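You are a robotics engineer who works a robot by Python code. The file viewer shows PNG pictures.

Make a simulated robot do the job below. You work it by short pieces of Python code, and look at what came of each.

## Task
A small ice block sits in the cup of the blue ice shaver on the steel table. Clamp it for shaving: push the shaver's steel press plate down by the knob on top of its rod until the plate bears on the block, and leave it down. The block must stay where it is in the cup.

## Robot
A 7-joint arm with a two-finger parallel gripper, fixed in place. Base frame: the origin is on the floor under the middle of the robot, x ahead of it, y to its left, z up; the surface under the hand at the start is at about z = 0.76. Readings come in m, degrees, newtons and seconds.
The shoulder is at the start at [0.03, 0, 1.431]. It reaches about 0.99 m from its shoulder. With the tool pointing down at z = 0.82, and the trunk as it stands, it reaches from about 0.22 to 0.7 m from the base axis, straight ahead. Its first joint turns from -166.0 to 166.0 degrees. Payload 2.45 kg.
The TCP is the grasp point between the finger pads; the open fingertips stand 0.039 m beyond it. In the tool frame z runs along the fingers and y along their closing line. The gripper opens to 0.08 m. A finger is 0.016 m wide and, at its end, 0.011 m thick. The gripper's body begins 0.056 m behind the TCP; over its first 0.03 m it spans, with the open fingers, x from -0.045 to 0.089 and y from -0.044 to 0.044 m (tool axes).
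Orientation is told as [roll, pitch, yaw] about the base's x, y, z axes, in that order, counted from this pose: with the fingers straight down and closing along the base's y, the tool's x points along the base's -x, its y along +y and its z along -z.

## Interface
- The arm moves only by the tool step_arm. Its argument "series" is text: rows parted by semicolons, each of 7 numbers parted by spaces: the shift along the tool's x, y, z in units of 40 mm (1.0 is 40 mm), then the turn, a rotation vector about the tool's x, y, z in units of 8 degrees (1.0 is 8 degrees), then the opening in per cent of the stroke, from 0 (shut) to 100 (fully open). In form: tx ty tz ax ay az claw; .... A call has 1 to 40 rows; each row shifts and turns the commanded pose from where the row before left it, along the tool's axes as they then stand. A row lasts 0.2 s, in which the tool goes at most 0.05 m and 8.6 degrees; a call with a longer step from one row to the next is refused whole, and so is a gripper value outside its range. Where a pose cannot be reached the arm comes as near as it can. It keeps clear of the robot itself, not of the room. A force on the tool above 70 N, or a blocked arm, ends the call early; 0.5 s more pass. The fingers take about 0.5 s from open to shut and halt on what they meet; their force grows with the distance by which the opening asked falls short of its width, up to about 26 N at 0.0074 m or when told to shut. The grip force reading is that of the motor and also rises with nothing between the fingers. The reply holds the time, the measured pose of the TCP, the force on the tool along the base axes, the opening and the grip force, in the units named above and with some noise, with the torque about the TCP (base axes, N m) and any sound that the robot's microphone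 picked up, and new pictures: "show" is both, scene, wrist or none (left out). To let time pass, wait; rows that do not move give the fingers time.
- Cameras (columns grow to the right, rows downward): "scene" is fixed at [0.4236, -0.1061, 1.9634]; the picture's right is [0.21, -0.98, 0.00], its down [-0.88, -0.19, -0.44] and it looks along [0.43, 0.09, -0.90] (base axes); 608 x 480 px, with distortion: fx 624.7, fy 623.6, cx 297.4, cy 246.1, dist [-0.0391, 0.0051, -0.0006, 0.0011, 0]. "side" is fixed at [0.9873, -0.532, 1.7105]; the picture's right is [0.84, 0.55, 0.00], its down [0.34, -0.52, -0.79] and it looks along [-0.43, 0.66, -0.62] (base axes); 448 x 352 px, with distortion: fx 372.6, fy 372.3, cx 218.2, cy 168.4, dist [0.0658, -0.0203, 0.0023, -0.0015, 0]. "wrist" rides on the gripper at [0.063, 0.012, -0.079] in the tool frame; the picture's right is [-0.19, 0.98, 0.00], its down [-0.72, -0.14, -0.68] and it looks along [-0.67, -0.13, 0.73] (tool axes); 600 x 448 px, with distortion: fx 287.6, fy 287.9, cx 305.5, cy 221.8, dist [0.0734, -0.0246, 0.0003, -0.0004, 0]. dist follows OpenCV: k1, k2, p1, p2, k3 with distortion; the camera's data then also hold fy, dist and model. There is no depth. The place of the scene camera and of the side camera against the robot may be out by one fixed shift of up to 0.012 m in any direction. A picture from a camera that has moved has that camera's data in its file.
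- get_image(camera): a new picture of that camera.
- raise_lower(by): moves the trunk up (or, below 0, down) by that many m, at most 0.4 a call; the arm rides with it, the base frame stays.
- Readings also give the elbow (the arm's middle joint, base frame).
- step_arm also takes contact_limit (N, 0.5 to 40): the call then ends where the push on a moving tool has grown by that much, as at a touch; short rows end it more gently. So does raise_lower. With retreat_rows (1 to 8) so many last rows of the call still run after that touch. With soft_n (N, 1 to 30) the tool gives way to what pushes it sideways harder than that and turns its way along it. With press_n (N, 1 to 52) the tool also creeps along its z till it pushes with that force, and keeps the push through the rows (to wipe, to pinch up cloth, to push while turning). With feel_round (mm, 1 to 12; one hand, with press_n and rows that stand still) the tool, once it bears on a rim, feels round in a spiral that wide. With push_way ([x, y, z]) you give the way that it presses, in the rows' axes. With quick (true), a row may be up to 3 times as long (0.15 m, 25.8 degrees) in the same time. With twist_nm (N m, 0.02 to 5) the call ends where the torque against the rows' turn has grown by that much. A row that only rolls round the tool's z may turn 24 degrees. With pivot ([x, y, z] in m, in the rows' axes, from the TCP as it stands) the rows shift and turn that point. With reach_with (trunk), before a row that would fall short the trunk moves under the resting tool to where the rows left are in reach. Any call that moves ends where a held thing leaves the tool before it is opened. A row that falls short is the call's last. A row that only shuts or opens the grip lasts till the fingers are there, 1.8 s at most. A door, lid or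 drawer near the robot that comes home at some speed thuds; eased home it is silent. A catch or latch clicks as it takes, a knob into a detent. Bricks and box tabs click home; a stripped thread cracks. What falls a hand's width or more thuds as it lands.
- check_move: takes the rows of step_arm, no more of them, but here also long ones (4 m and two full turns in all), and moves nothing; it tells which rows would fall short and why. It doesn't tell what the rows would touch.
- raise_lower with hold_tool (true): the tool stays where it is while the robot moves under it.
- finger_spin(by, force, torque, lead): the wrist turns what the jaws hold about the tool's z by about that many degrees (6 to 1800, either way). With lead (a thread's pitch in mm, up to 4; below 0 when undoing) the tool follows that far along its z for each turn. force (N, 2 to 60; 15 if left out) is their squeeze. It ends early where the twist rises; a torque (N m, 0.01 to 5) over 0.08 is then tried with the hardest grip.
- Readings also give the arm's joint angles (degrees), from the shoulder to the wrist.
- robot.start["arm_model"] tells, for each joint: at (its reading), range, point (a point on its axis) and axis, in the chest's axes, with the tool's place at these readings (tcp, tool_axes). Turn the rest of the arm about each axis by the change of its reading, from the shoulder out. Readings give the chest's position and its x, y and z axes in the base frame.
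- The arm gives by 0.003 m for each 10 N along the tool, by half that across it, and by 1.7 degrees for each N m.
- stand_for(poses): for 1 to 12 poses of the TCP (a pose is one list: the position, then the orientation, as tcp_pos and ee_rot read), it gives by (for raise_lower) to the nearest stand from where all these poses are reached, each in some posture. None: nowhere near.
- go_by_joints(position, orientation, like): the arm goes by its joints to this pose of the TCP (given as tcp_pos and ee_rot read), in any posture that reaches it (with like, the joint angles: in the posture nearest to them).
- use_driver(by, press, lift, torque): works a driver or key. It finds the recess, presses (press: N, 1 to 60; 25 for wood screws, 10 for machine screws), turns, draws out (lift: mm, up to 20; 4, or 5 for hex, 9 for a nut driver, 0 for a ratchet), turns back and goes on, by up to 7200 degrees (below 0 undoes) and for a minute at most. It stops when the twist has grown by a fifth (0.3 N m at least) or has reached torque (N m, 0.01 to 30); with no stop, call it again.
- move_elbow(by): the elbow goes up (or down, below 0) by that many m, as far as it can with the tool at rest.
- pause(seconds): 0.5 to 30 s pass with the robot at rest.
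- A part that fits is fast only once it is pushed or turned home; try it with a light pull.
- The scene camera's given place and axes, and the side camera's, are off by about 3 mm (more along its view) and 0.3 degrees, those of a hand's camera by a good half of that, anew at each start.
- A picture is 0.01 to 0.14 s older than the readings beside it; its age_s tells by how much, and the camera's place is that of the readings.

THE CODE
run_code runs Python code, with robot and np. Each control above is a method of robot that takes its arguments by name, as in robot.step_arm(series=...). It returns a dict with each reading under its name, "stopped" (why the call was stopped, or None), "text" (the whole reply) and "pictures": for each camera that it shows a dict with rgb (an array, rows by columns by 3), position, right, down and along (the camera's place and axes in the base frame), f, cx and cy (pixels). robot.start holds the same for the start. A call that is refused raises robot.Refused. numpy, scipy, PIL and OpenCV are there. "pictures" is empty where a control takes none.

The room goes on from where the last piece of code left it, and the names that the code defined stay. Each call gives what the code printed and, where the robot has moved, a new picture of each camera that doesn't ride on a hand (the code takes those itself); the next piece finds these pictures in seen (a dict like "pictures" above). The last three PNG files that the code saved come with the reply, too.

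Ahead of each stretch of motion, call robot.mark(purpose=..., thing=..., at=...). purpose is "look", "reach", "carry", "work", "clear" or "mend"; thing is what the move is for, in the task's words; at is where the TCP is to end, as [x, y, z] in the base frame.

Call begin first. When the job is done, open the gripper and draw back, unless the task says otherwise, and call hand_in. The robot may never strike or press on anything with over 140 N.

Request:
begin()

```text
The code runs in /workdir/runs/start0.
time: 0.0
tcp_pos: [0.5491, 0.0753, 1.4806]
ee_rot: [0.0, 0.0, 0.0]
wrist_force: [-1.4, -0.1, 0.3]
wrist_torque: [-0.02, -0.01, -0.02]
grip_width: 0.0799
gripper_force: 0.1
joint angles: [-6.8, 18.5, 1.7, 96.0, -0.6, 65.5, 8.7]
elbow: [0.1951, 0.0213, 1.8001]
trunk travel left (down, up): [-0.46, 0.08]
chest position: [0.0001, 0.0004, 1.431]
chest axes: [[1.0, 0.0002, -0.0003], [-0.0002, 1.0, 0.0], [0.0003, 0.0, 1.0]]
at 0 s; pictures: scene, side
```

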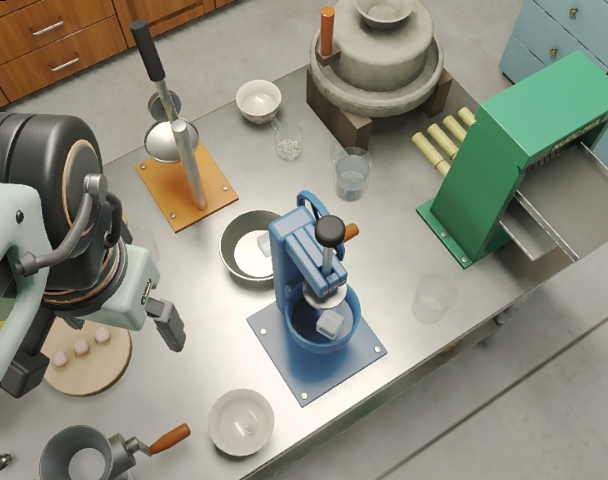

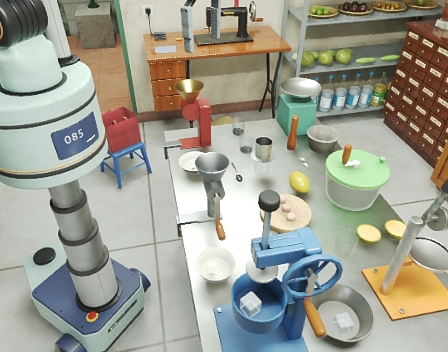

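```python
from PIL import Image
import cv2
print(robot.start.keys())
print(robot.start['text'])
P={}
for c in ['scene','side','wrist']:
    r=robot.get_image(camera=c)
    P[c]=r['pictures'][c]
    print(c,{k:v for k,v in P[c].items() if k!='rgb'})
def crop(p,box,s,name):
    Image.fromarray(p['rgb']).crop(box).resize(((box[2]-box[0])*s,(box[3]-box[1])*s),Image.BICUBIC).save(name)
crop(P['scene'],(240,180,400,410),5,'a.png')
crop(P['side'],(200,180,350,352),6,'b.png')
crop(P['wrist'],(0,0,600,448),2,'c.png')
print(robot.start['arm_model'])
```

```text
dict_keys(['stopped', 'text', 'time', 'tcp_pos', 'ee_rot', 'wrist_force', 'wrist_torque', 'grip_width', 'gripper_force', 'joint angles', 'elbow', 'trunk travel left (down, up)', 'chest position', 'chest axes', 'pictures', 'arm_model'])
time: 0.0
tcp_pos: [0.5491, 0.0753, 1.4806]
ee_rot: [0.0, 0.0, 0.0]
wrist_force: [-1.4, -0.1, 0.3]
wrist_torque: [-0.02, -0.01, -0.02]
grip_width: 0.0799
gripper_force: 0.1
joint angles: [-6.8, 18.5, 1.7, 96.0, -0.6, 65.5, 8.7]
elbow: [0.1951, 0.0213, 1.8001]
trunk travel left (down, up): [-0.46, 0.08]
chest position: [0.0001, 0.0004, 1.431]
chest axes: [[1.0, 0.0002, -0.0003], [-0.0002, 1.0, 0.0], [0.0003, 0.0, 1.0]]
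scene {'position': array([ 0.4236, -0.1061,  1.9634]), 'right': array([ 0.2137, -0.9769,  0.    ]), 'down': array([-0.8795, -0.1923, -0.4353]), 'along': array([ 0.4253,  0.093 , -0.9003]), 'f': 624.7, 'cx': 297.4, 'cy': 246.1, 'fy': 623.6, 'dist': array([-0.0391,  0.0051, -0.0006,  0.0011,  0.    ]), 'model': 'radial', 'age_s': 0.073}
side {'position': array([ 0.9873, -0.532 ,  1.7105]), 'right': array([0.8385, 0.545 , 0.    ]), 'down': array([ 0.3356, -0.5163, -0.7879]), 'along': array([-0.4294,  0.6606, -0.6158]), 'f': 372.6, 'cx': 218.2, 'cy': 168.4, 'fy': 372.3, 'dist': array([ 0.0658, -0.0203,  0.0023, -0.0015,  0.    ]), 'model': 'radial', 'age_s': 0.073}
wrist {'position': array([0.486 , 0.0866, 1.5586]), 'right': array([0.1925, 0.9813, 0.0012]), 'down': array([ 0.719 , -0.1419,  0.6803]), 'along': array([ 0.6678, -0.1301, -0.7329]), 'f': 287.6, 'cx': 305.5, 'cy': 221.8, 'fy': 287.9, 'dist': array([ 0.0734, -0.0246,  0.0003, -0.0004,  0.    ]), 'model': 'radial', 'age_s': 0.074}
{'at': [-6.83, 18.54, 1.73, 96.0, -0.61, 65.46, 8.72], 'range': [[-164.0, 164.0], [-84.0, 118.0], [-147.0, 147.0], [2.0, 147.0], [-164.0, 164.0], [-115.0, 115.0], [-172.0, 172.0]], 'point': [[0.0296, -0.0001, -0.1728], [0.0296, -0.0001, 0.0003], [0.0679, 0.0045, 0.1157], [0.1946, 0.0209, 0.3723], [0.3186, 0.0395, 0.3586], [0.5476, 0.0746, 0.2529], [0.5476, 0.0746, 0.1829]], 'axis': [[0.0003, 0.0, -1.0], [-0.119, 0.9929, 0.0], [0.3155, 0.0378, 0.9482], [-0.1473, 0.989, 0.0096], [0.8993, 0.138, -0.415], [-0.1517, 0.9884, -0.0001], [0.0004, 0.0, -1.0]], 'slides': [False, False, False, False, False, False, False], 'tcp': [0.5476, 0.0746, 0.0493], 'tool_axes': [[-1.0, -0.0002, -0.0004], [-0.0002, 1.0, 0.0], [0.0004, 0.0, -1.0]]}
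at 0 s; pictures: a.png, b.png, c.png
```

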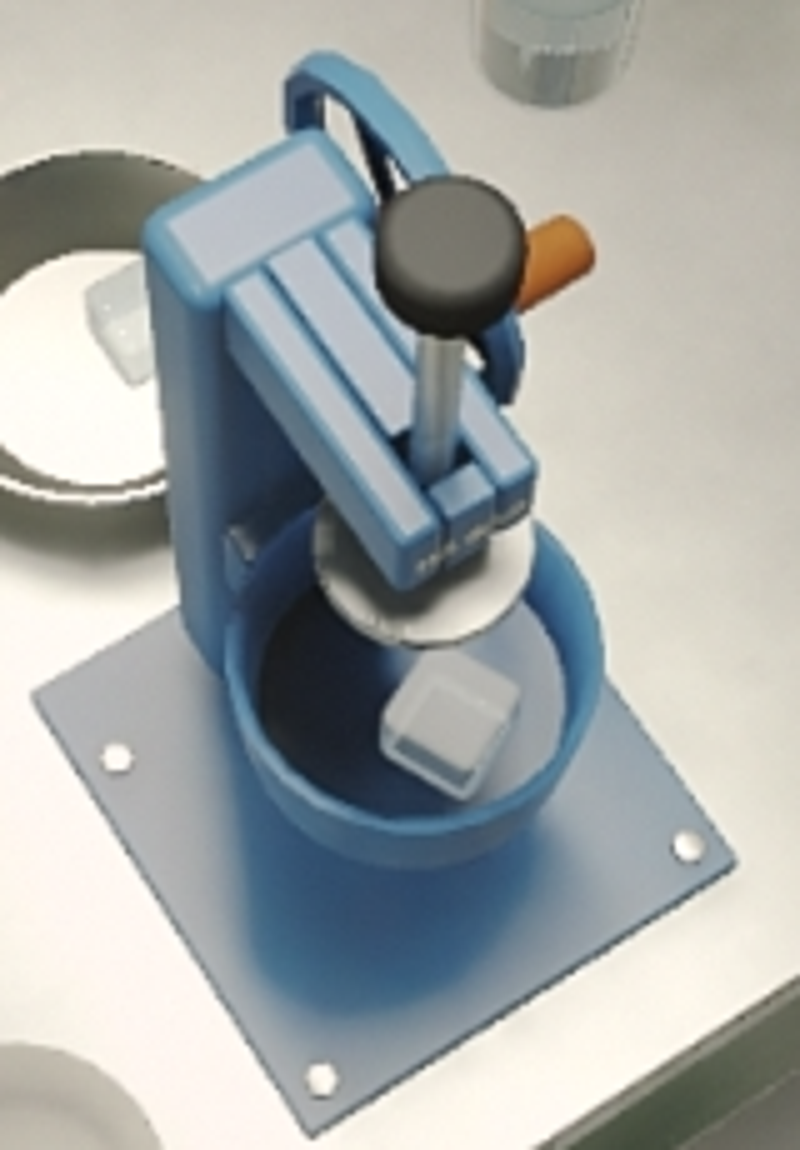

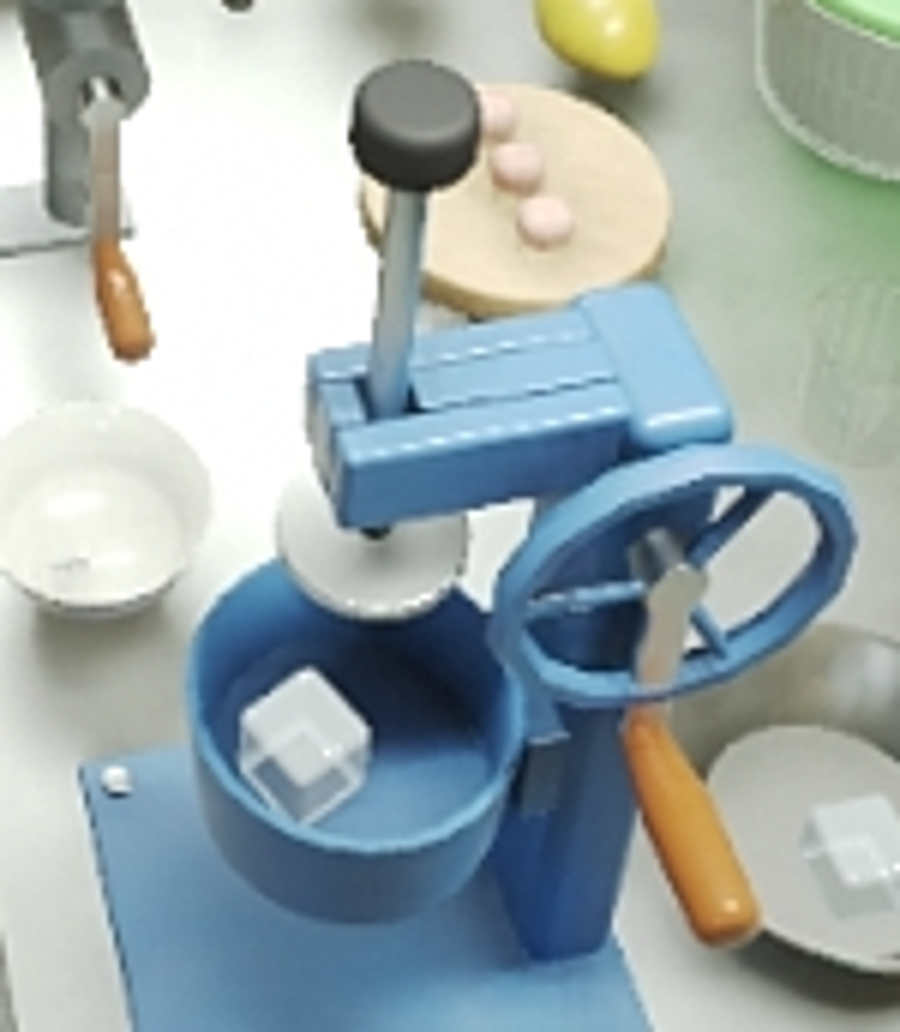

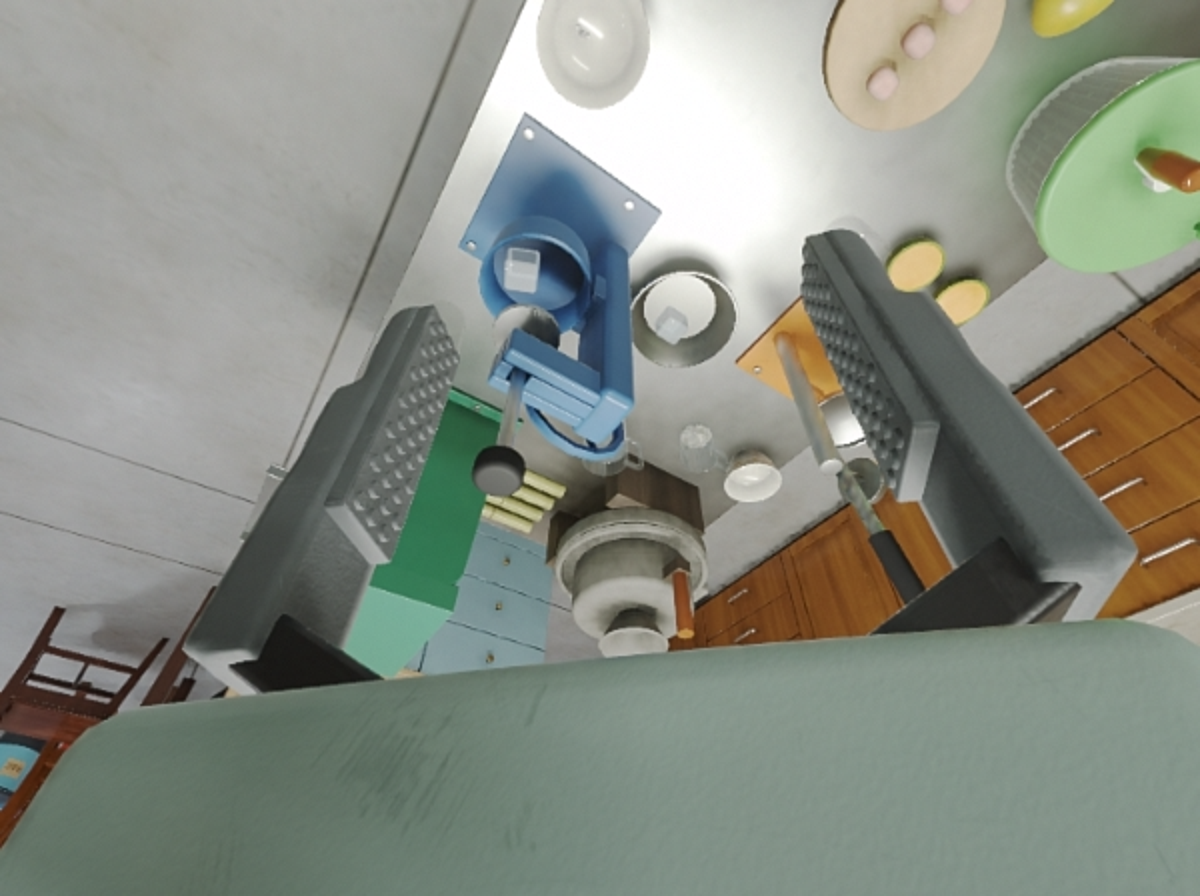

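```python
def ray(p,uv):
    K=np.array([[p['f'],0,p['cx']],[0,p['fy'],p['cy']],[0,0,1]])
    x,y=cv2.undistortPoints(np.array([[uv]],float),K,np.array(p['dist']))[0,0]
    d=p['right']*x+p['down']*y+p['along']
    return np.array(p['position']),d/np.linalg.norm(d)
def tri(obs):
    A=np.zeros((3,3));b=np.zeros(3);rs=[ray(p,uv) for p,uv in obs]
    for o,d in rs:
        M=np.eye(3)-np.outer(d,d);A+=M;b+=M@o
    X=np.linalg.solve(A,b)
    return X.round(4),[round(float(np.linalg.norm(np.cross(X-o,d))),4) for o,d in rs]
def proj(p,X):
    X=np.atleast_2d(X).astype(float)
    R=np.array([p['right'],p['down'],p['along']])
    K=np.array([[p['f'],0,p['cx']],[0,p['fy'],p['cy']],[0,0,1]])
    return cv2.projectPoints((X-p['position'])@R.T,np.zeros(3),np.zeros(3),K,np.array(p['dist']))[0][:,0]
sc=lambda u,v:(P['scene'],(240+u/5-.5,180+v/5-.5))
sd=lambda u,v:(P['side'],(200+u/6-.5,180+v/6-.5))
wr=lambda u,v:(P['wrist'],(u/2-.5,v/2-.5))
pts={'knob':[sc(451,257),sd(415,125),wr(499,471)],
'plate':[sc(424,553),sd(372,538),wr(527,333)],
'ice':[sc(450,724),sd(305,745),wr(521,270)],
'cup rim':[sc(415,655),sd(357,700),wr(535,283)],
'bolt':[sc(688,846),sd(117,779),wr(471,245)],
'corner':[sc(737,861),sd(80,765),wr(459,245)],
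'rod at arm':[sc(432,470),sd(388,405),wr(519,375)],
}
for k,o in pts.items():
    print(k,tri(o),tri(o[:2]),tri([o[0],o[2]]),tri(o[1:]))
K0=tri(pts['knob'])[0]
for c,w in [('scene',150/5),('side',130/6),('wrist',53/2)]:
    print(c,w/P[c]['f']*np.dot(K0-P[c]['position'],P[c]['along']))
```

```text
knob (array([ 0.7911, -0.0642,  1.2426]), [0.0048, 0.0035, 0.005]) (array([ 0.7925, -0.0672,  1.2489]), [0.0015, 0.0015]) (array([ 0.801 , -0.0681,  1.2269]), [0.0017, 0.0017]) (array([ 0.7885, -0.0607,  1.2412]), [0.0028, 0.0028])
plate (array([ 0.7904, -0.0638,  1.0413]), [0.0056, 0.0042, 0.0046]) (array([ 0.7918, -0.0672,  1.0489]), [0.0031, 0.0031]) (array([ 0.8021, -0.0685,  1.0147]), [0.001, 0.001]) (array([ 0.789 , -0.0601,  1.0396]), [0.0028, 0.0028])
ice (array([ 0.7773, -0.0797,  0.9217]), [0.0063, 0.0053, 0.0051]) (array([ 0.7792, -0.0829,  0.9306]), [0.0042, 0.0042]) (array([ 0.7891, -0.0857,  0.8876]), [0.0016, 0.0016]) (array([ 0.7762, -0.0757,  0.9195]), [0.0037, 0.0037])
cup rim (array([ 0.79  , -0.0636,  0.9408]), [0.0074, 0.0056, 0.0076]) (array([ 0.7929, -0.0676,  0.9523]), [0.0032, 0.0032]) (array([ 0.8049, -0.0696,  0.9014]), [0.0041, 0.0041]) (array([ 0.7876, -0.0593,  0.9373]), [0.0049, 0.0049])
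bolt (array([ 0.7366, -0.1437,  0.9382]), [0.031, 0.009, 0.025]) (array([ 0.7405, -0.164 ,  0.9815]), [0.0086, 0.0086]) (array([ 0.8118, -0.1876,  0.727 ]), [0.003, 0.003]) (array([ 0.7293, -0.125 ,  0.9243]), [0.0035, 0.0035])
corner (array([ 0.7287, -0.1554,  0.9541]), [0.0351, 0.01, 0.0288]) (array([ 0.7331, -0.1779,  1.0021]), [0.0096, 0.0096]) (array([ 0.8133, -0.209 ,  0.7152]), [0.0032, 0.0032]) (array([ 0.7203, -0.1342,  0.9385]), [0.005, 0.005])
rod at arm (array([ 0.7903, -0.0639,  1.113 ]), [0.0052, 0.0047, 0.0033]) (array([ 0.7911, -0.0666,  1.1184]), [0.004, 0.004]) (array([ 0.7988, -0.068 ,  1.0944]), [0.0005, 0.0005]) (array([ 0.7897, -0.0603,  1.1123]), [0.0028, 0.0028])
scene 0.038856924443732996
side 0.039623936035068884
wrist 0.04192097840751043
at 0 s; pictures: none, as the robot has not moved
```

```python
from scipy.optimize import least_squares
from scipy.spatial.transform import Rotation as Rot
pts['bolt']=[sc(321,1080),sd(117,779),wr(529,133)]
pts['corner']=[sc(312,1137),sd(80,765),wr(525,113)]
pts['mochi']=[(P['scene'],(103,335)),sd(545,222),wr(882,83)]
pts['mochi2']=[(P['scene'],(81.5,347)),sd(517,167),wr(919,41)]
names=[k for k in pts if k!='cup rim']
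def res(v):
    out=list(v[:3]*0.1)
    for i,k in enumerate(names):
        X=v[3+3*i:6+3*i]
        for j,(p,uv) in enumerate(pts[k]):
            o,d=ray(p,uv)
            if j<2:o=o+v[:3]
            out+=list(np.cross(X-o,d))
    return np.array(out)
v0=np.r_[np.zeros(3),np.concatenate([tri(pts[k])[0] for k in names])]
s=least_squares(res,v0)
shift=s.x[:3]
print('shift',shift.round(4),'rms',np.sqrt(np.mean(s.fun**2)))
for i,k in enumerate(names):print(k,s.x[3+3*i:6+3*i].round(4))
R0=np.diag([-1.,1,-1])
def row(d,g):
    t=R0.T@np.array(d)/0.04
    return f"{t[0]:.4f} {t[1]:.4f} {t[2]:.4f} 0 0 0 {g:.0f}"
p0=np.array(robot.start['tcp_pos'])
A=np.array([0.79,-0.06,1.32])
print(robot.check_move(series=';'.join([row(A-p0,0)]+[row([0,0,-0.04],0)]*4))['text'])
print(robot.stand_for(poses=[[*A,0,0,0],[0.79,-0.06,1.17,0,0,0]])['text'])
```

```text
shift [-0.0099  0.0084 -0.0016] rms 0.00169531482037816
knob [ 0.7821 -0.059   1.2468]
plate [ 0.7819 -0.0591  1.0478]
ice [ 0.7691 -0.0749  0.9293]
bolt [ 0.6692 -0.051   0.7846]
corner [ 0.6492 -0.0511  0.778 ]
rod at arm [ 0.7816 -0.059   1.1187]
mochi [0.6941 0.3493 0.81  ]
mochi2 [0.6627 0.3817 0.8098]
every row is in reach
by: None
at 0 s; pictures: scene, side
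```

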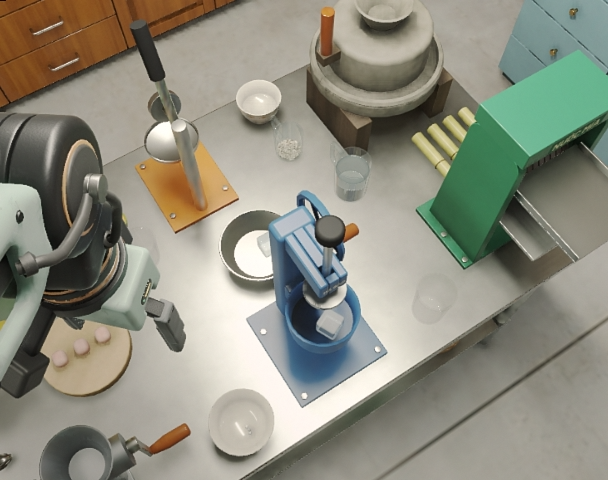

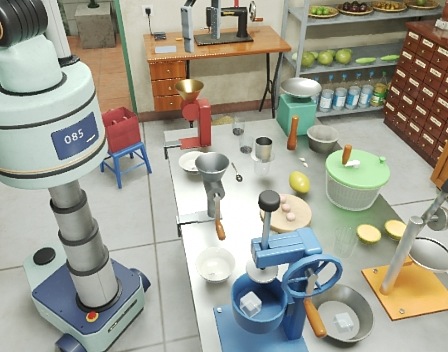

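```python
for x in [0.775,0.783,0.795,0.805,0.815]:
    A=np.array([x,-0.059,1.33])
    print(x,robot.check_move(series=';'.join([row(A-p0,0)]+[row([0,0,-0.04],0)]*4))['text'])
    for pit in [0,-8,-15]:
        print('  ',pit,robot.stand_for(poses=[[*A,0,pit,0],[x,-0.059,1.17,0,pit,0]])['text'])
```

```text
0.775 every row is in reach
   0 by: None
   -8 by: 0.0
   -15 by: 0.0
0.783 every row is in reach
   0 by: None
   -8 by: 0.0
   -15 by: 0.0
0.795 every row is in reach
   0 by: None
   -8 by: None
   -15 by: 0.0
0.805 every row is in reach
   0 by: None
   -8 by: None
   -15 by: 0.0
0.815 would fall short: row 1, 2, 5 (row 1: the arm is stretched; short by 0.013 m and 0.0 degrees; no clear posture reaches the last pose from here; it does with the tool turned by [21.0, -21.0, 0.0] degrees about the base axes; with reach_with the robot looks for a place from which the rows are in reach)
   0 by: None
   -8 by: None
   -15 by: 0.0
at 0 s; pictures: scene, side
```

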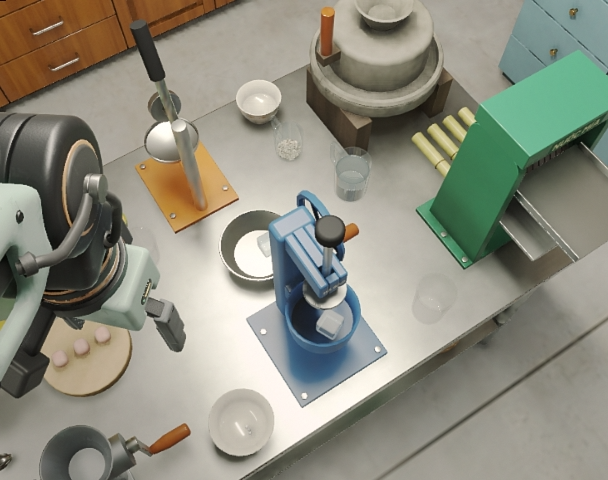

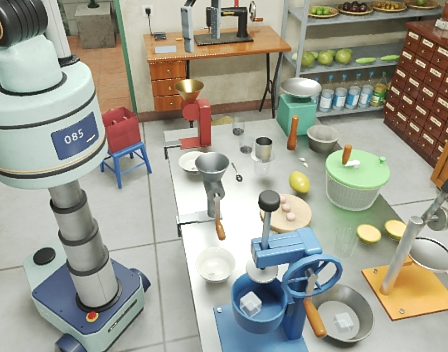

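```python
def Rof(rpy): return Rot.from_euler('xyz',rpy,degrees=True).as_matrix()@R0
cur=dict(p=p0.copy(),R=R0.copy())
def rows(path,g,p=None,R=None):
    p=cur['p'] if p is None else p; R=cur['R'] if R is None else R
    out=[]
    for i,(q,Q) in enumerate(path):
        t=R.T@(q-p)/0.04; a=np.degrees(Rot.from_matrix(R.T@Q).as_rotvec())/8
        gi=g[i] if hasattr(g,'__len__') else g
        out.append(' '.join(f'{v:.4f}' for v in [*t,*a])+f' {gi:.0f}')
        p,R=q,Q
    return ';'.join(out)
A=np.array([0.778,-0.059,1.328])
n=11
path=[]
for i in range(1,n+1):
    u=i/n; e=u*u*(3-2*u)
    q=p0+(A-p0)*e; q[2]=p0[2]+(A[2]-p0[2])*e**1.3
    path.append((q,Rof([0,-10*e,0])))
ser=rows(path,0)
print(robot.check_move(series=ser)['text'])
robot.mark(purpose='reach',thing="knob on top of the press plate's rod",at=A.tolist())
r=robot.step_arm(series=ser,show='wrist')
print(r['text'])
cur=dict(p=path[-1][0],R=path[-1][1])
W1=robot.get_image(camera='wrist')['pictures']['wrist']
crop(W1,(0,0,600,448),2,'c.png')
print(proj(W1,[0.7821,-0.059,1.2468])*2)
S1=robot.get_image(camera='side')['pictures']['side']
crop(S1,(200,120,350,352),5,'b.png')
```

```text
every row is in reach
time: 2.9
tcp_pos: [0.779, -0.0588, 1.3274]
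ee_rot: [0.2, -9.8, -0.1]
wrist_force: [-0.4, -0.1, 0.3]
wrist_torque: [0.02, -0.02, 0.0]
grip_width: 0.0
gripper_force: 24.9
joint angles: [5.1, 54.7, 0.6, 57.6, 0.6, 57.9, -5.1]
elbow: [0.3815, -0.0318, 1.6306]
joints allow a turn about the tool's z of: [200.0, -190.0]
trunk travel left (down, up): [-0.46, 0.08]
chest position: [0.0, 0.0004, 1.431]
chest axes: [[1.0, 0.0002, -0.0003], [-0.0002, 1.0, 0.0], [0.0003, 0.0, 1.0]]
[[605.00117914 175.7346797 ]]
at 3 s; pictures: scene, side, c.png, b.png
```

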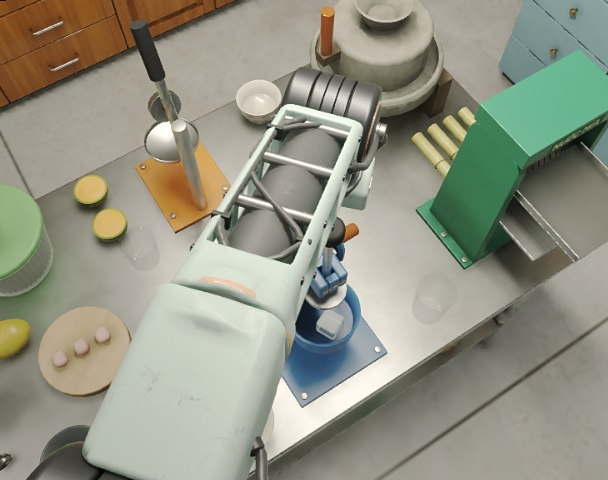

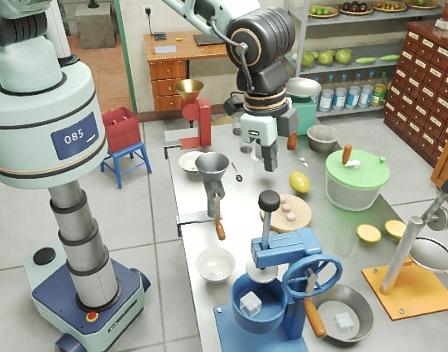

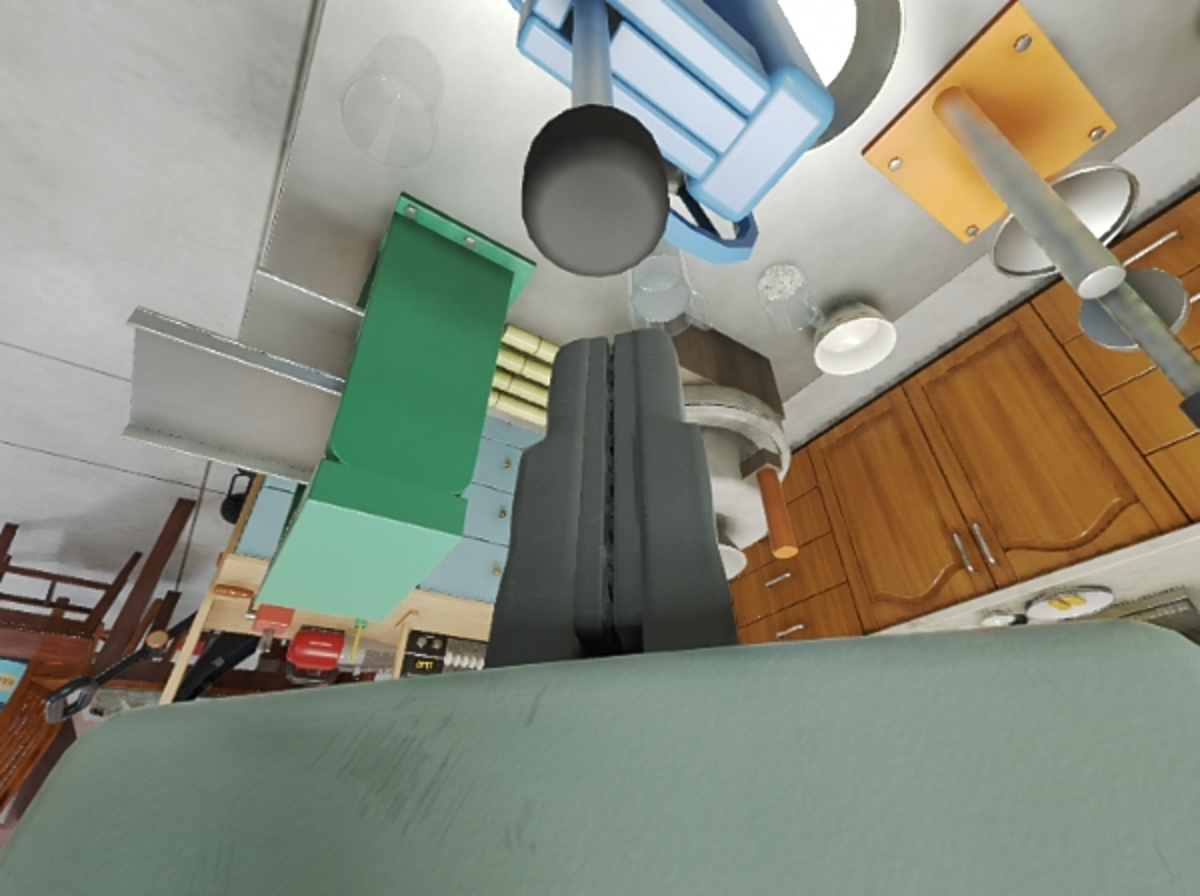

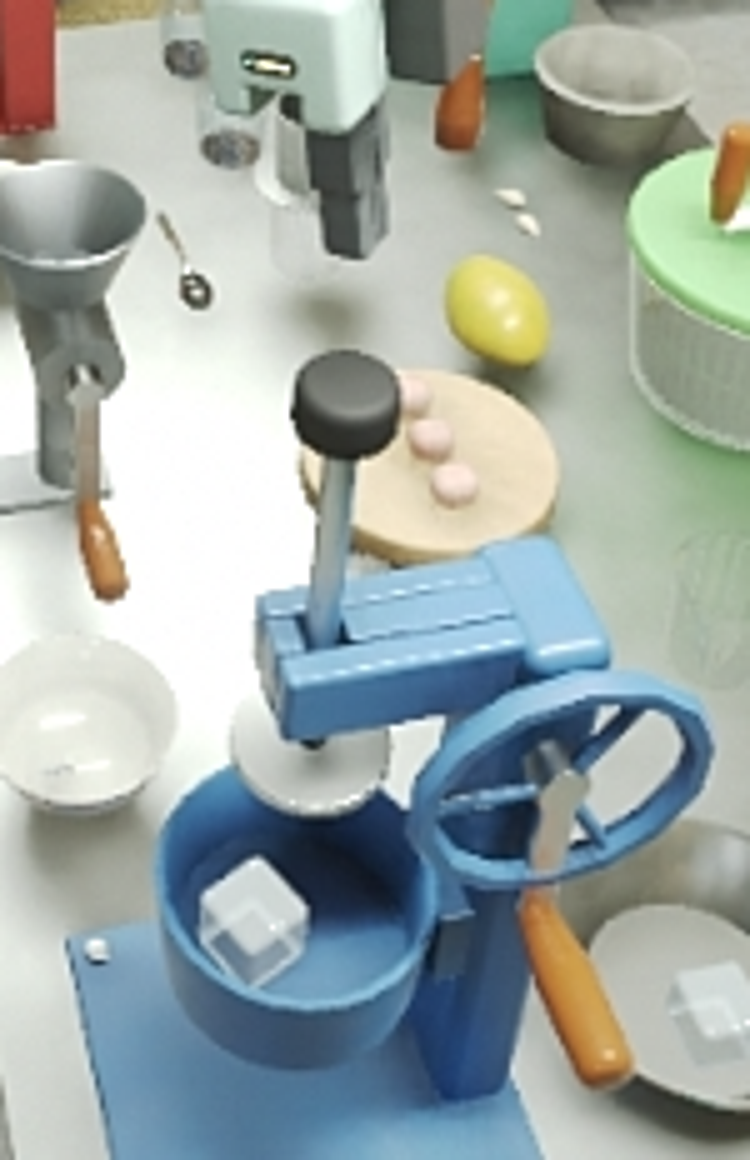

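```python
def sh(p):
    q=dict(p);q['position']=p['position']+shift;return q
w1=(W1,(596/2-.5,190/2-.5))
o=pts['knob']
print(tri([w1,o[2]]),tri([w1,o[2],(sh(o[0][0]),o[0][1]),(sh(o[1][0]),o[1][1])]))
tip=np.array(r['tcp_pos'])+Rof(r['ee_rot'])[:,2]*0.039
print('tip',tip,(proj(sh(S1),tip)+.5-[200,120])*5,(proj(S1,tip)+.5-[200,120])*5,proj(W1,tip)*2+1)
```

```text
(array([ 0.7899, -0.0636,  1.2373]), [0.0005, 0.0005]) (array([ 0.7827, -0.0601,  1.2475]), [0.0027, 0.0021, 0.0013, 0.0022])
tip [ 0.78563836 -0.05867545  1.28896933] [[359.86766949 320.7627644 ]] [[344.98393734 301.34000128]] [[615.90221425 290.07137439]]
at 3 s; pictures: none, as the robot has not moved
```

```python
Rm=Rof(r['ee_rot']);T=np.array(r['tcp_pos'])
for L in [0.01,0.015,0.02,0.025,0.03,0.039]:
    t=T+Rm@[0,0,L]; e=T+Rm@[0.008,0,L]
    print(L,((proj(sh(S1),t)+.5-[200,120])*5).round(),((proj(S1,t)+.5-[200,120])*5).round(),(proj(W1,e)*2+1).round(),
      (proj(P['wrist'],[p0+R0@[0.008,0.04,L],p0+R0@[0.008,-0.04,L]])*2+1).round().tolist())
# knob fit outline
im=cv2.resize(W1['rgb'],None,fx=2,fy=2,interpolation=cv2.INTER_CUBIC)
th=np.linspace(0,2*np.pi,60)
for C,col in [([0.7899,-0.0636,1.2373],(255,0,0)),([0.785,-0.061,1.246],(0,255,0))]:
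    for dz in [-0.009,0.009]:
        X=np.array(C)+np.c_[0.02*np.cos(th),0.02*np.sin(th),dz+0*th]
        cv2.polylines(im,[(proj(W1,X)*2+.5).round().astype(np.int32)],True,col,1)
Image.fromarray(im).crop((450,50,750,400)).resize((900,1050)).save('c.png')
```

```text
0.01 [[354. 252.]] [[339. 233.]] [[608. 329.]] [[843.0, 299.0], [397.0, 375.0]]
0.015 [[355. 264.]] [[340. 245.]] [[608. 315.]] [[835.0, 285.0], [404.0, 359.0]]
0.02 [[356. 276.]] [[341. 257.]] [[608. 301.]] [[827.0, 271.0], [411.0, 345.0]]
0.025 [[357. 288.]] [[342. 269.]] [[609. 288.]] [[820.0, 259.0], [417.0, 331.0]]
0.03 [[358. 300.]] [[343. 280.]] [[609. 276.]] [[813.0, 247.0], [423.0, 318.0]]
0.039 [[360. 321.]] [[345. 301.]] [[609. 257.]] [[802.0, 228.0], [432.0, 297.0]]
at 3 s; pictures: c.png
```

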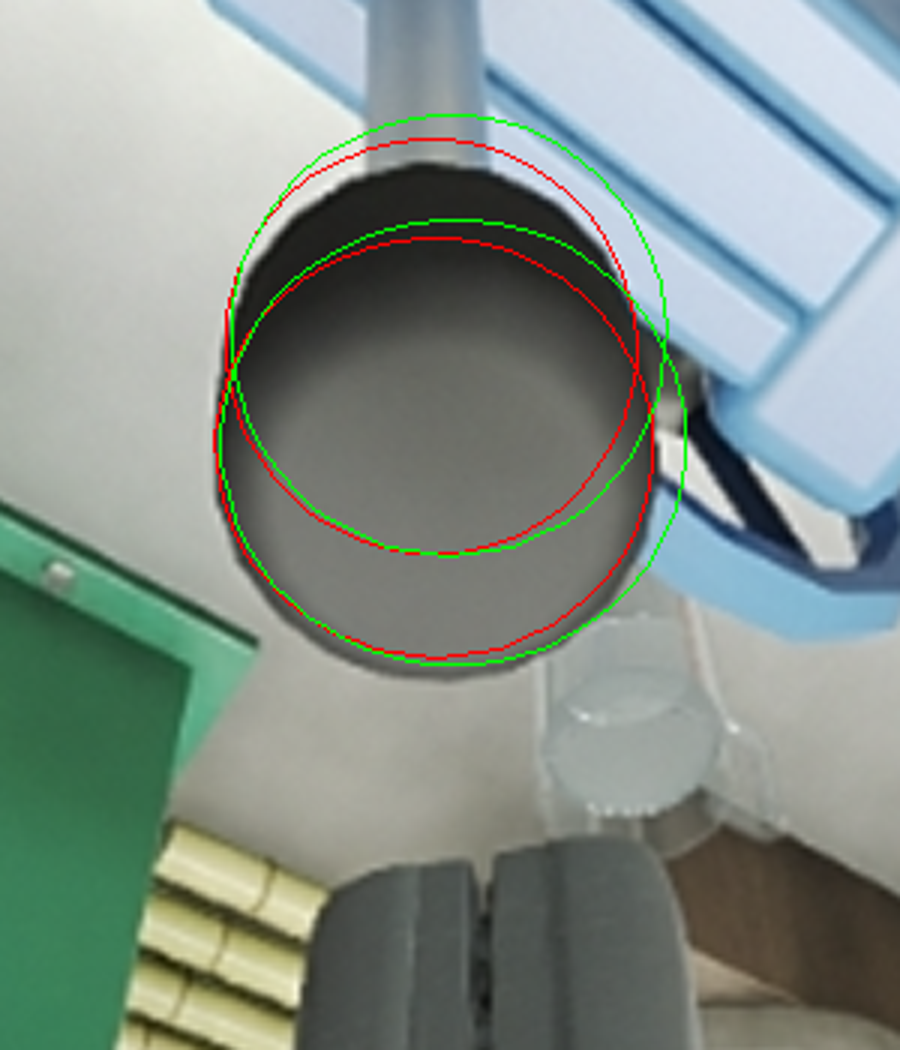

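```python
def go(points,g=0,**kw):
    global cur
    path=[(np.array(q,float),cur['R']) for q in points]
    r=robot.step_arm(series=rows(path,g),**kw)
    cur=dict(p=path[-1][0] if not r['stopped'] else np.array(r['tcp_pos']),R=cur['R'])
    print(r['stopped']);print(r['text'])
    return r
X,Y=0.787,-0.062
robot.mark(purpose='reach',thing="knob on top of the press plate's rod",at=[X,Y,1.278])
r=go([[0.782,-0.0603,1.316],[0.786,-0.0617,1.296],[X,Y,1.278]])
if not r['stopped'] and abs(r['wrist_force'][2])<15:
    robot.mark(purpose='work',thing="press plate, by its knob",at=[X,Y,1.19])
    r=go([[X,Y,z] for z in np.linspace(1.278,1.19,19)[1:]],contact_limit=22)
W2=robot.get_image(camera='wrist')['pictures']['wrist'];crop(W2,(0,0,600,448),2,'c.png')
S2=robot.get_image(camera='side')['pictures']['side'];crop(S2,(200,180,350,352),6,'b.png')
```

```text
None
time: 4.2
tcp_pos: [0.7862, -0.0635, 1.2788]
ee_rot: [0.2, -9.8, -0.1]
wrist_force: [-0.1, 0.5, 0.2]
wrist_torque: [-0.02, 0.02, -0.03]
grip_width: 0.0
gripper_force: 24.4
joint angles: [5.4, 59.3, 0.6, 56.3, 0.6, 54.6, -5.4]
elbow: [0.3961, -0.0344, 1.6034]
joints allow a turn about the tool's z of: [200.0, -190.0]
trunk travel left (down, up): [-0.46, 0.08]
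chest position: [0.0, 0.0003, 1.431]
chest axes: [[1.0, 0.0002, -0.0002], [-0.0002, 1.0, 0.0], [0.0002, 0.0, 1.0]]
None
time: 8.2
tcp_pos: [0.7871, -0.0637, 1.1897]
ee_rot: [0.2, -9.7, -0.1]
wrist_force: [-0.1, -0.2, 1.6]
wrist_torque: [-0.01, 0.03, -0.01]
grip_width: 0.0
gripper_force: 25.0
joint angles: [5.3, 66.3, 0.6, 55.9, 0.6, 47.9, -5.5]
elbow: [0.417, -0.0373, 1.5589]
joints allow a turn about the tool's z of: [200.0, -190.0]
trunk travel left (down, up): [-0.46, 0.08]
chest position: [0.0001, 0.0004, 1.431]
chest axes: [[1.0, -0.0002, -0.0003], [0.0002, 1.0, 0.0], [0.0003, 0.0, 1.0]]
at 8 s; pictures: scene, side, c.png, b.png
```

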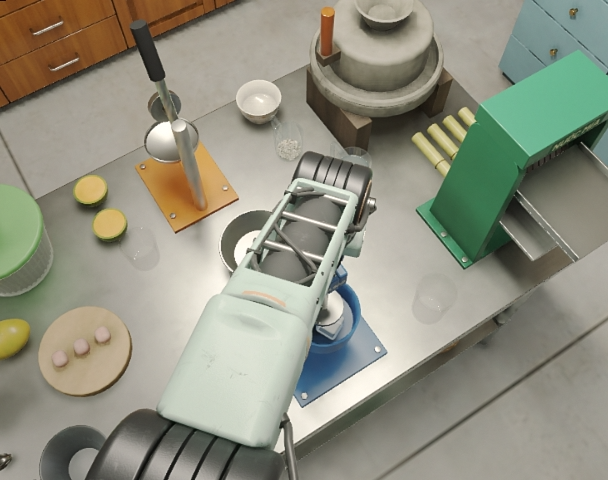

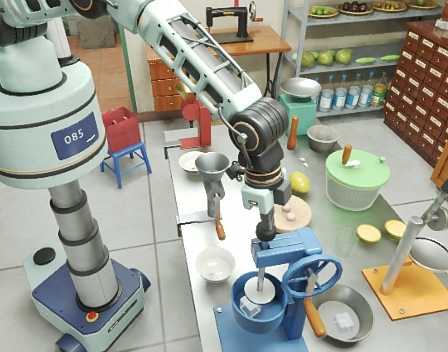

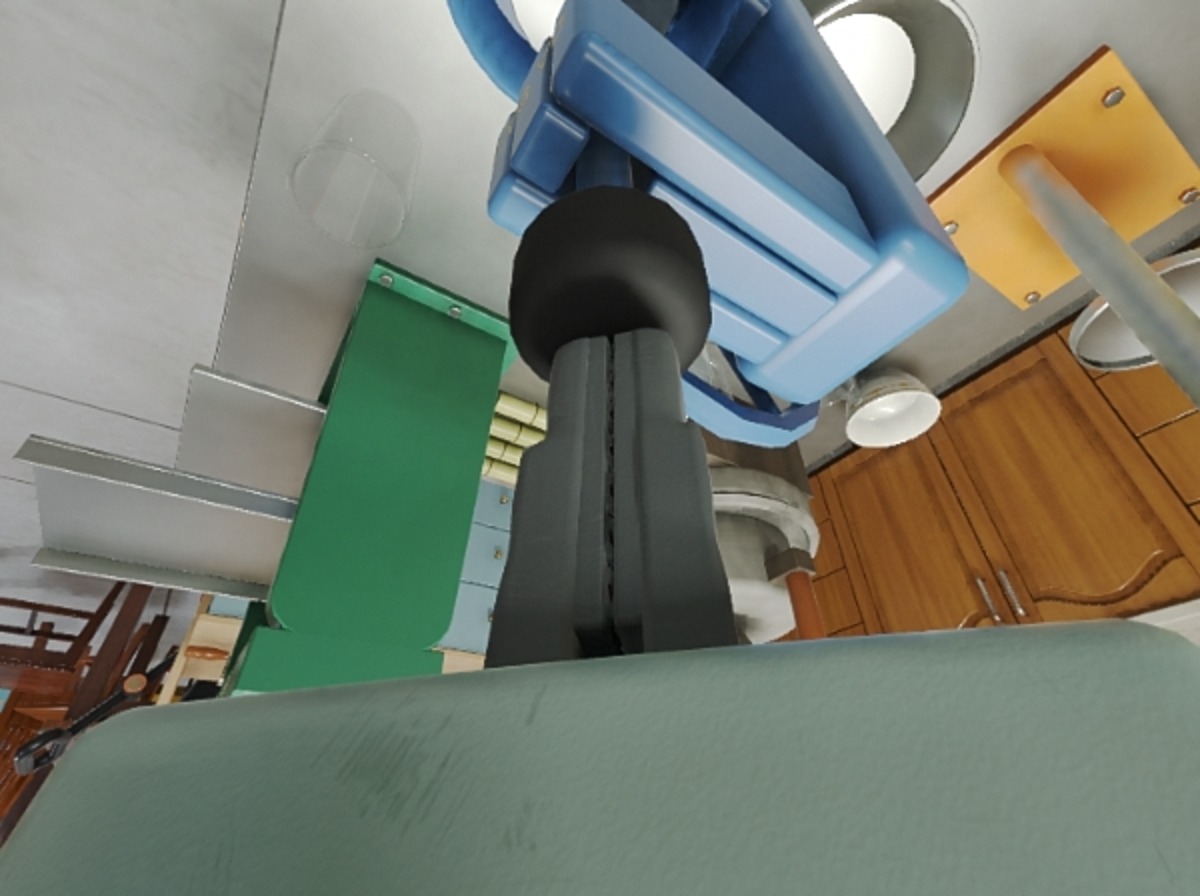

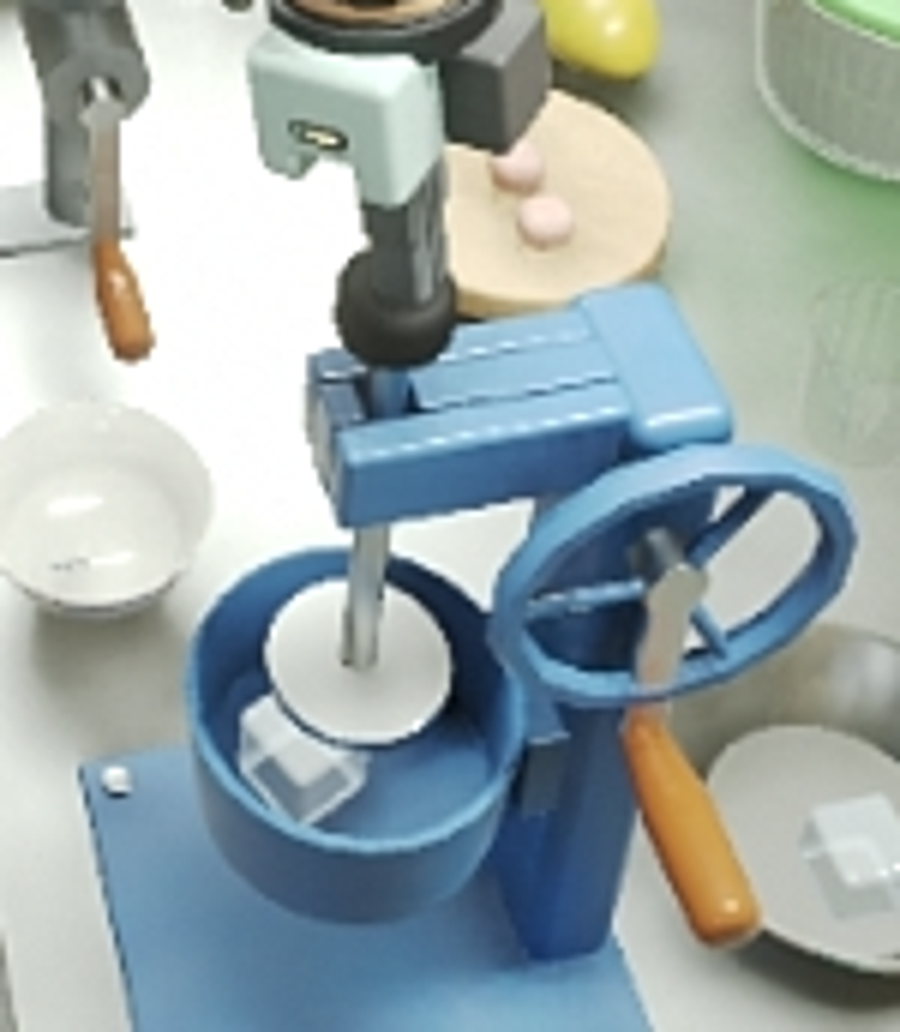

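```python
robot.mark(purpose='work',thing="press plate, by its knob, onto the ice block",at=[X,Y,1.162])
r=go([[X,Y,z] for z in np.linspace(1.19,1.15,21)[1:]],contact_limit=7)
W3=robot.get_image(camera='wrist')['pictures']['wrist'];crop(W3,(0,0,600,448),2,'c.png')
S3=robot.get_image(camera='side')['pictures']['side'];crop(S3,(200,180,350,352),6,'b.png')
C3=robot.get_image(camera='scene')['pictures']['scene'];crop(C3,(240,180,400,410),5,'a.png')
```

```text
stopped in row 14: the force on the tool changed by as much as was asked; the commanded pose now lies on the row's line, as far along as the tool got
time: 11.6
tcp_pos: [0.7894, -0.0625, 1.1663]
ee_rot: [0.2, -9.8, -0.1]
wrist_force: [-0.1, -0.6, 2.5]
wrist_torque: [-0.02, 0.03, -0.02]
grip_width: 0.0
gripper_force: 21.6
joint angles: [5.2, 68.5, 0.6, 55.2, 0.6, 46.5, -5.5]
elbow: [0.4196, -0.0366, 1.5438]
joints allow a turn about the tool's z of: [200.0, -190.0]
trunk travel left (down, up): [-0.46, 0.08]
chest position: [-0.0001, 0.0003, 1.4309]
chest axes: [[1.0, -0.0001, -0.0002], [0.0001, 1.0, 0.0], [0.0002, 0.0, 1.0]]
stopped in row 14: the force on the tool changed by as much as was asked; the commanded pose now lies on the row's line, as far along as the tool got
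at 12 s; pictures: scene, side, c.png, b.png, a.png
```

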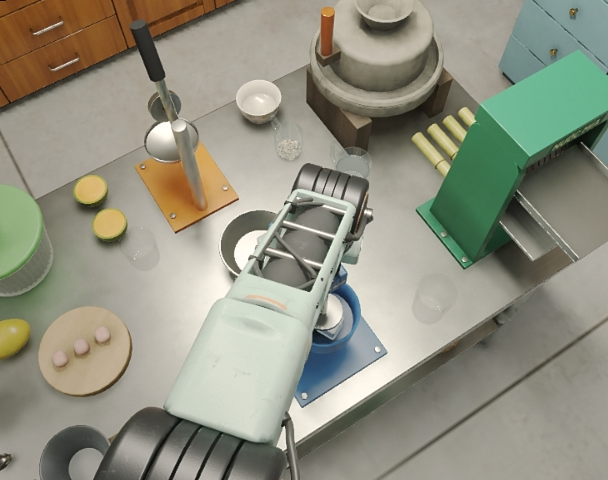

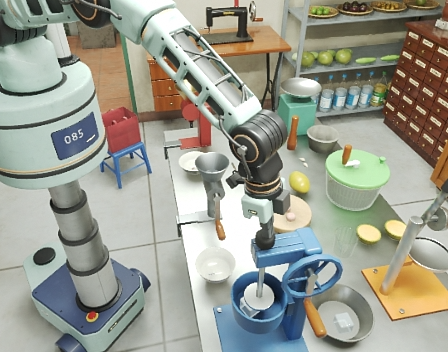

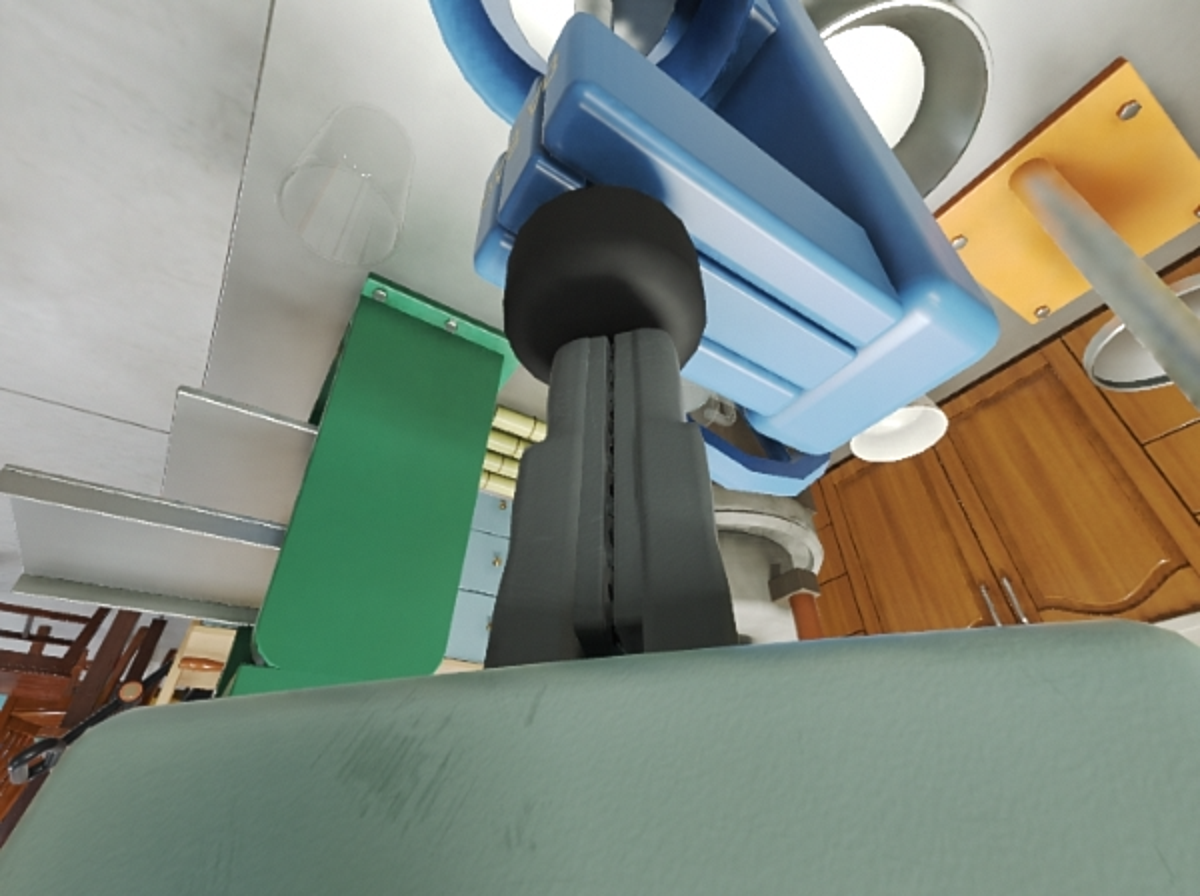

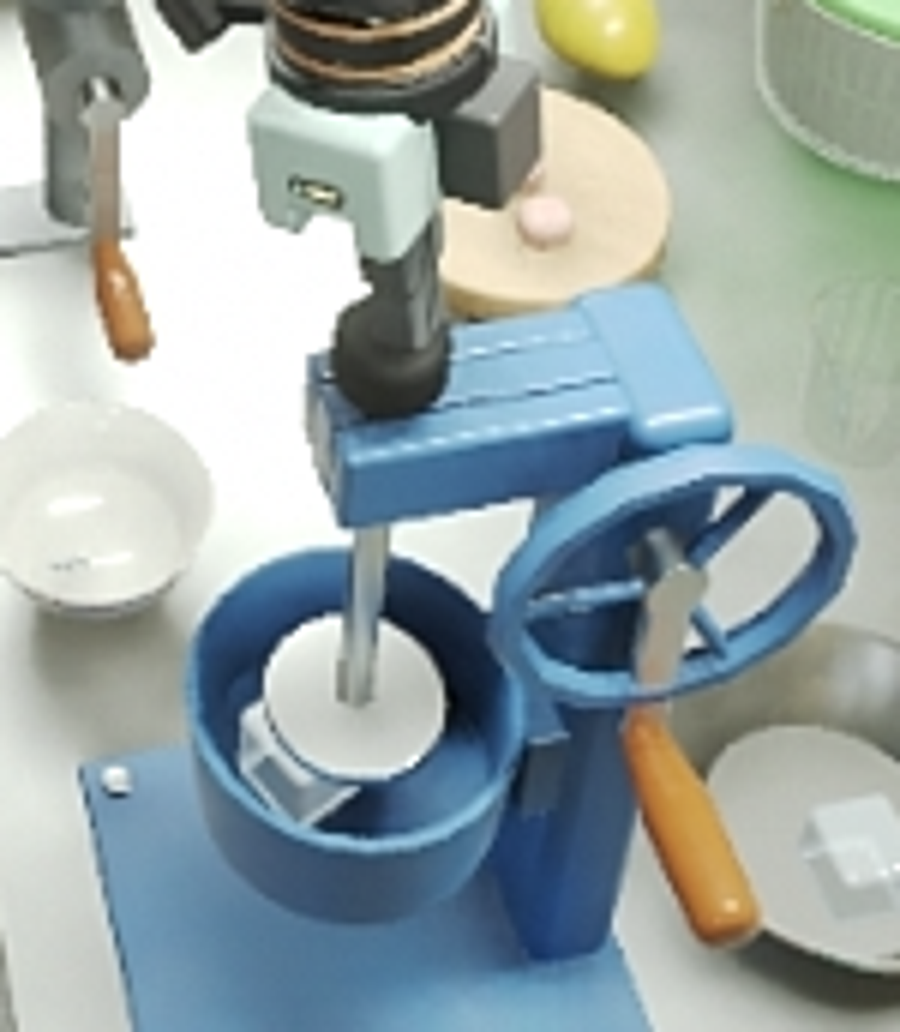

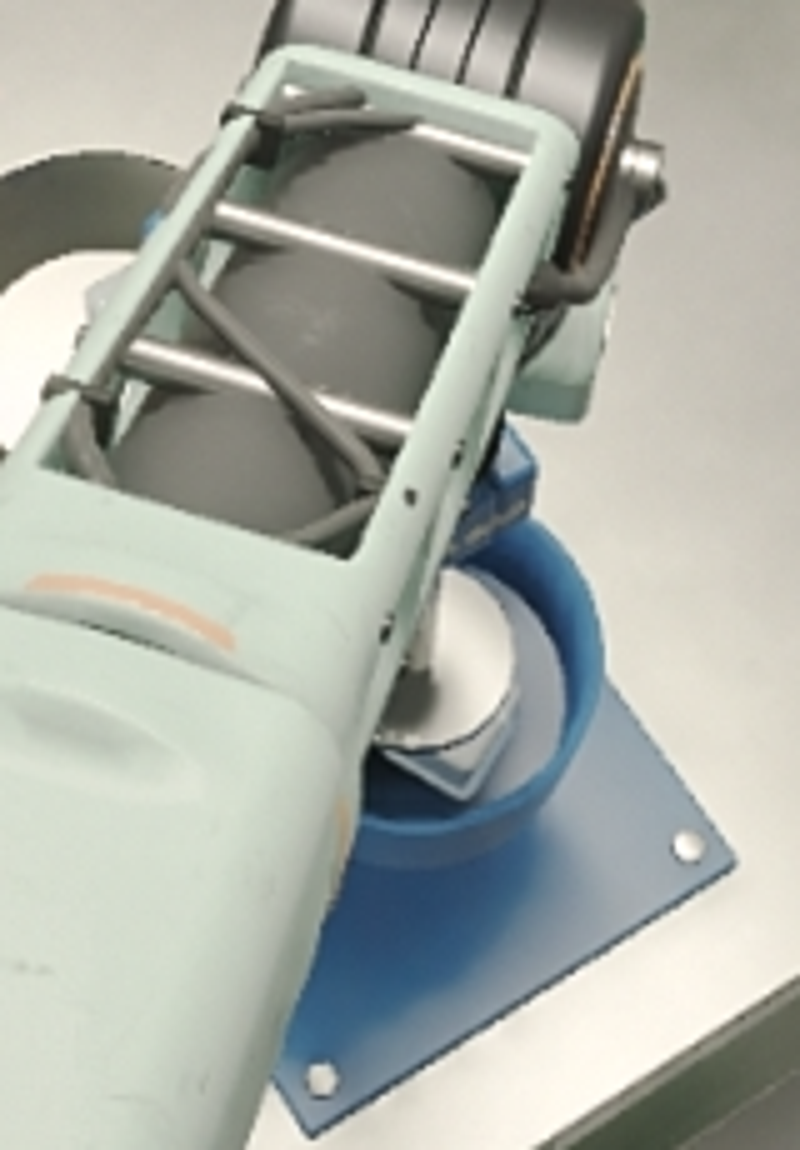

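```python
ss=lambda u,v:(sh(P['scene']),sc(u,v)[1]); dd=lambda u,v:(sh(P['side']),sd(u,v)[1])
def zline(o,xy):
    a,d=ray(*o);t=np.dot(np.array(xy)-a[:2],d[:2])/np.dot(d[:2],d[:2]);return (a+t*d).round(4)
print('plate start',zline(dd(372,538),[0.782,-0.059]),'now',zline(dd(354,700),[0.782,-0.059]))
print('knob start',zline(dd(415,125),[0.782,-0.059]),'now',zline(dd(391,355),[0.782,-0.059]))
print('ice top corners',tri([ss(381,724),dd(308,667)]),tri([ss(471,773),dd(240,715)]))
print('ice centre',tri([ss(450,724),dd(305,745)]))
b=(228,275,283,330)
ims=[Image.fromarray(p['rgb']).crop(b).resize((550,550),Image.BICUBIC) for p in (P['side'],S3)]
b=(303,290,358,345)
ims+=[Image.fromarray(p['rgb']).crop(b).resize((550,550),Image.BICUBIC) for p in (P['scene'],C3)]
Image.fromarray(np.vstack([np.hstack(ims[:2]),np.hstack(ims[2:])])).save('a.png')
```

```text
plate start [ 0.7845 -0.058   1.0501] now [ 0.7844 -0.058   0.9524]
knob start [ 0.7837 -0.0583  1.2483] now [ 0.7842 -0.0581  1.1457]
ice top corners (array([ 0.7586, -0.0524,  0.9435]), [0.0032, 0.0032]) (array([ 0.7474, -0.0858,  0.9453]), [0.0032, 0.0032])
ice centre (array([ 0.7693, -0.0745,  0.9289]), [0.0042, 0.0042])
at 12 s; pictures: a.png
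```

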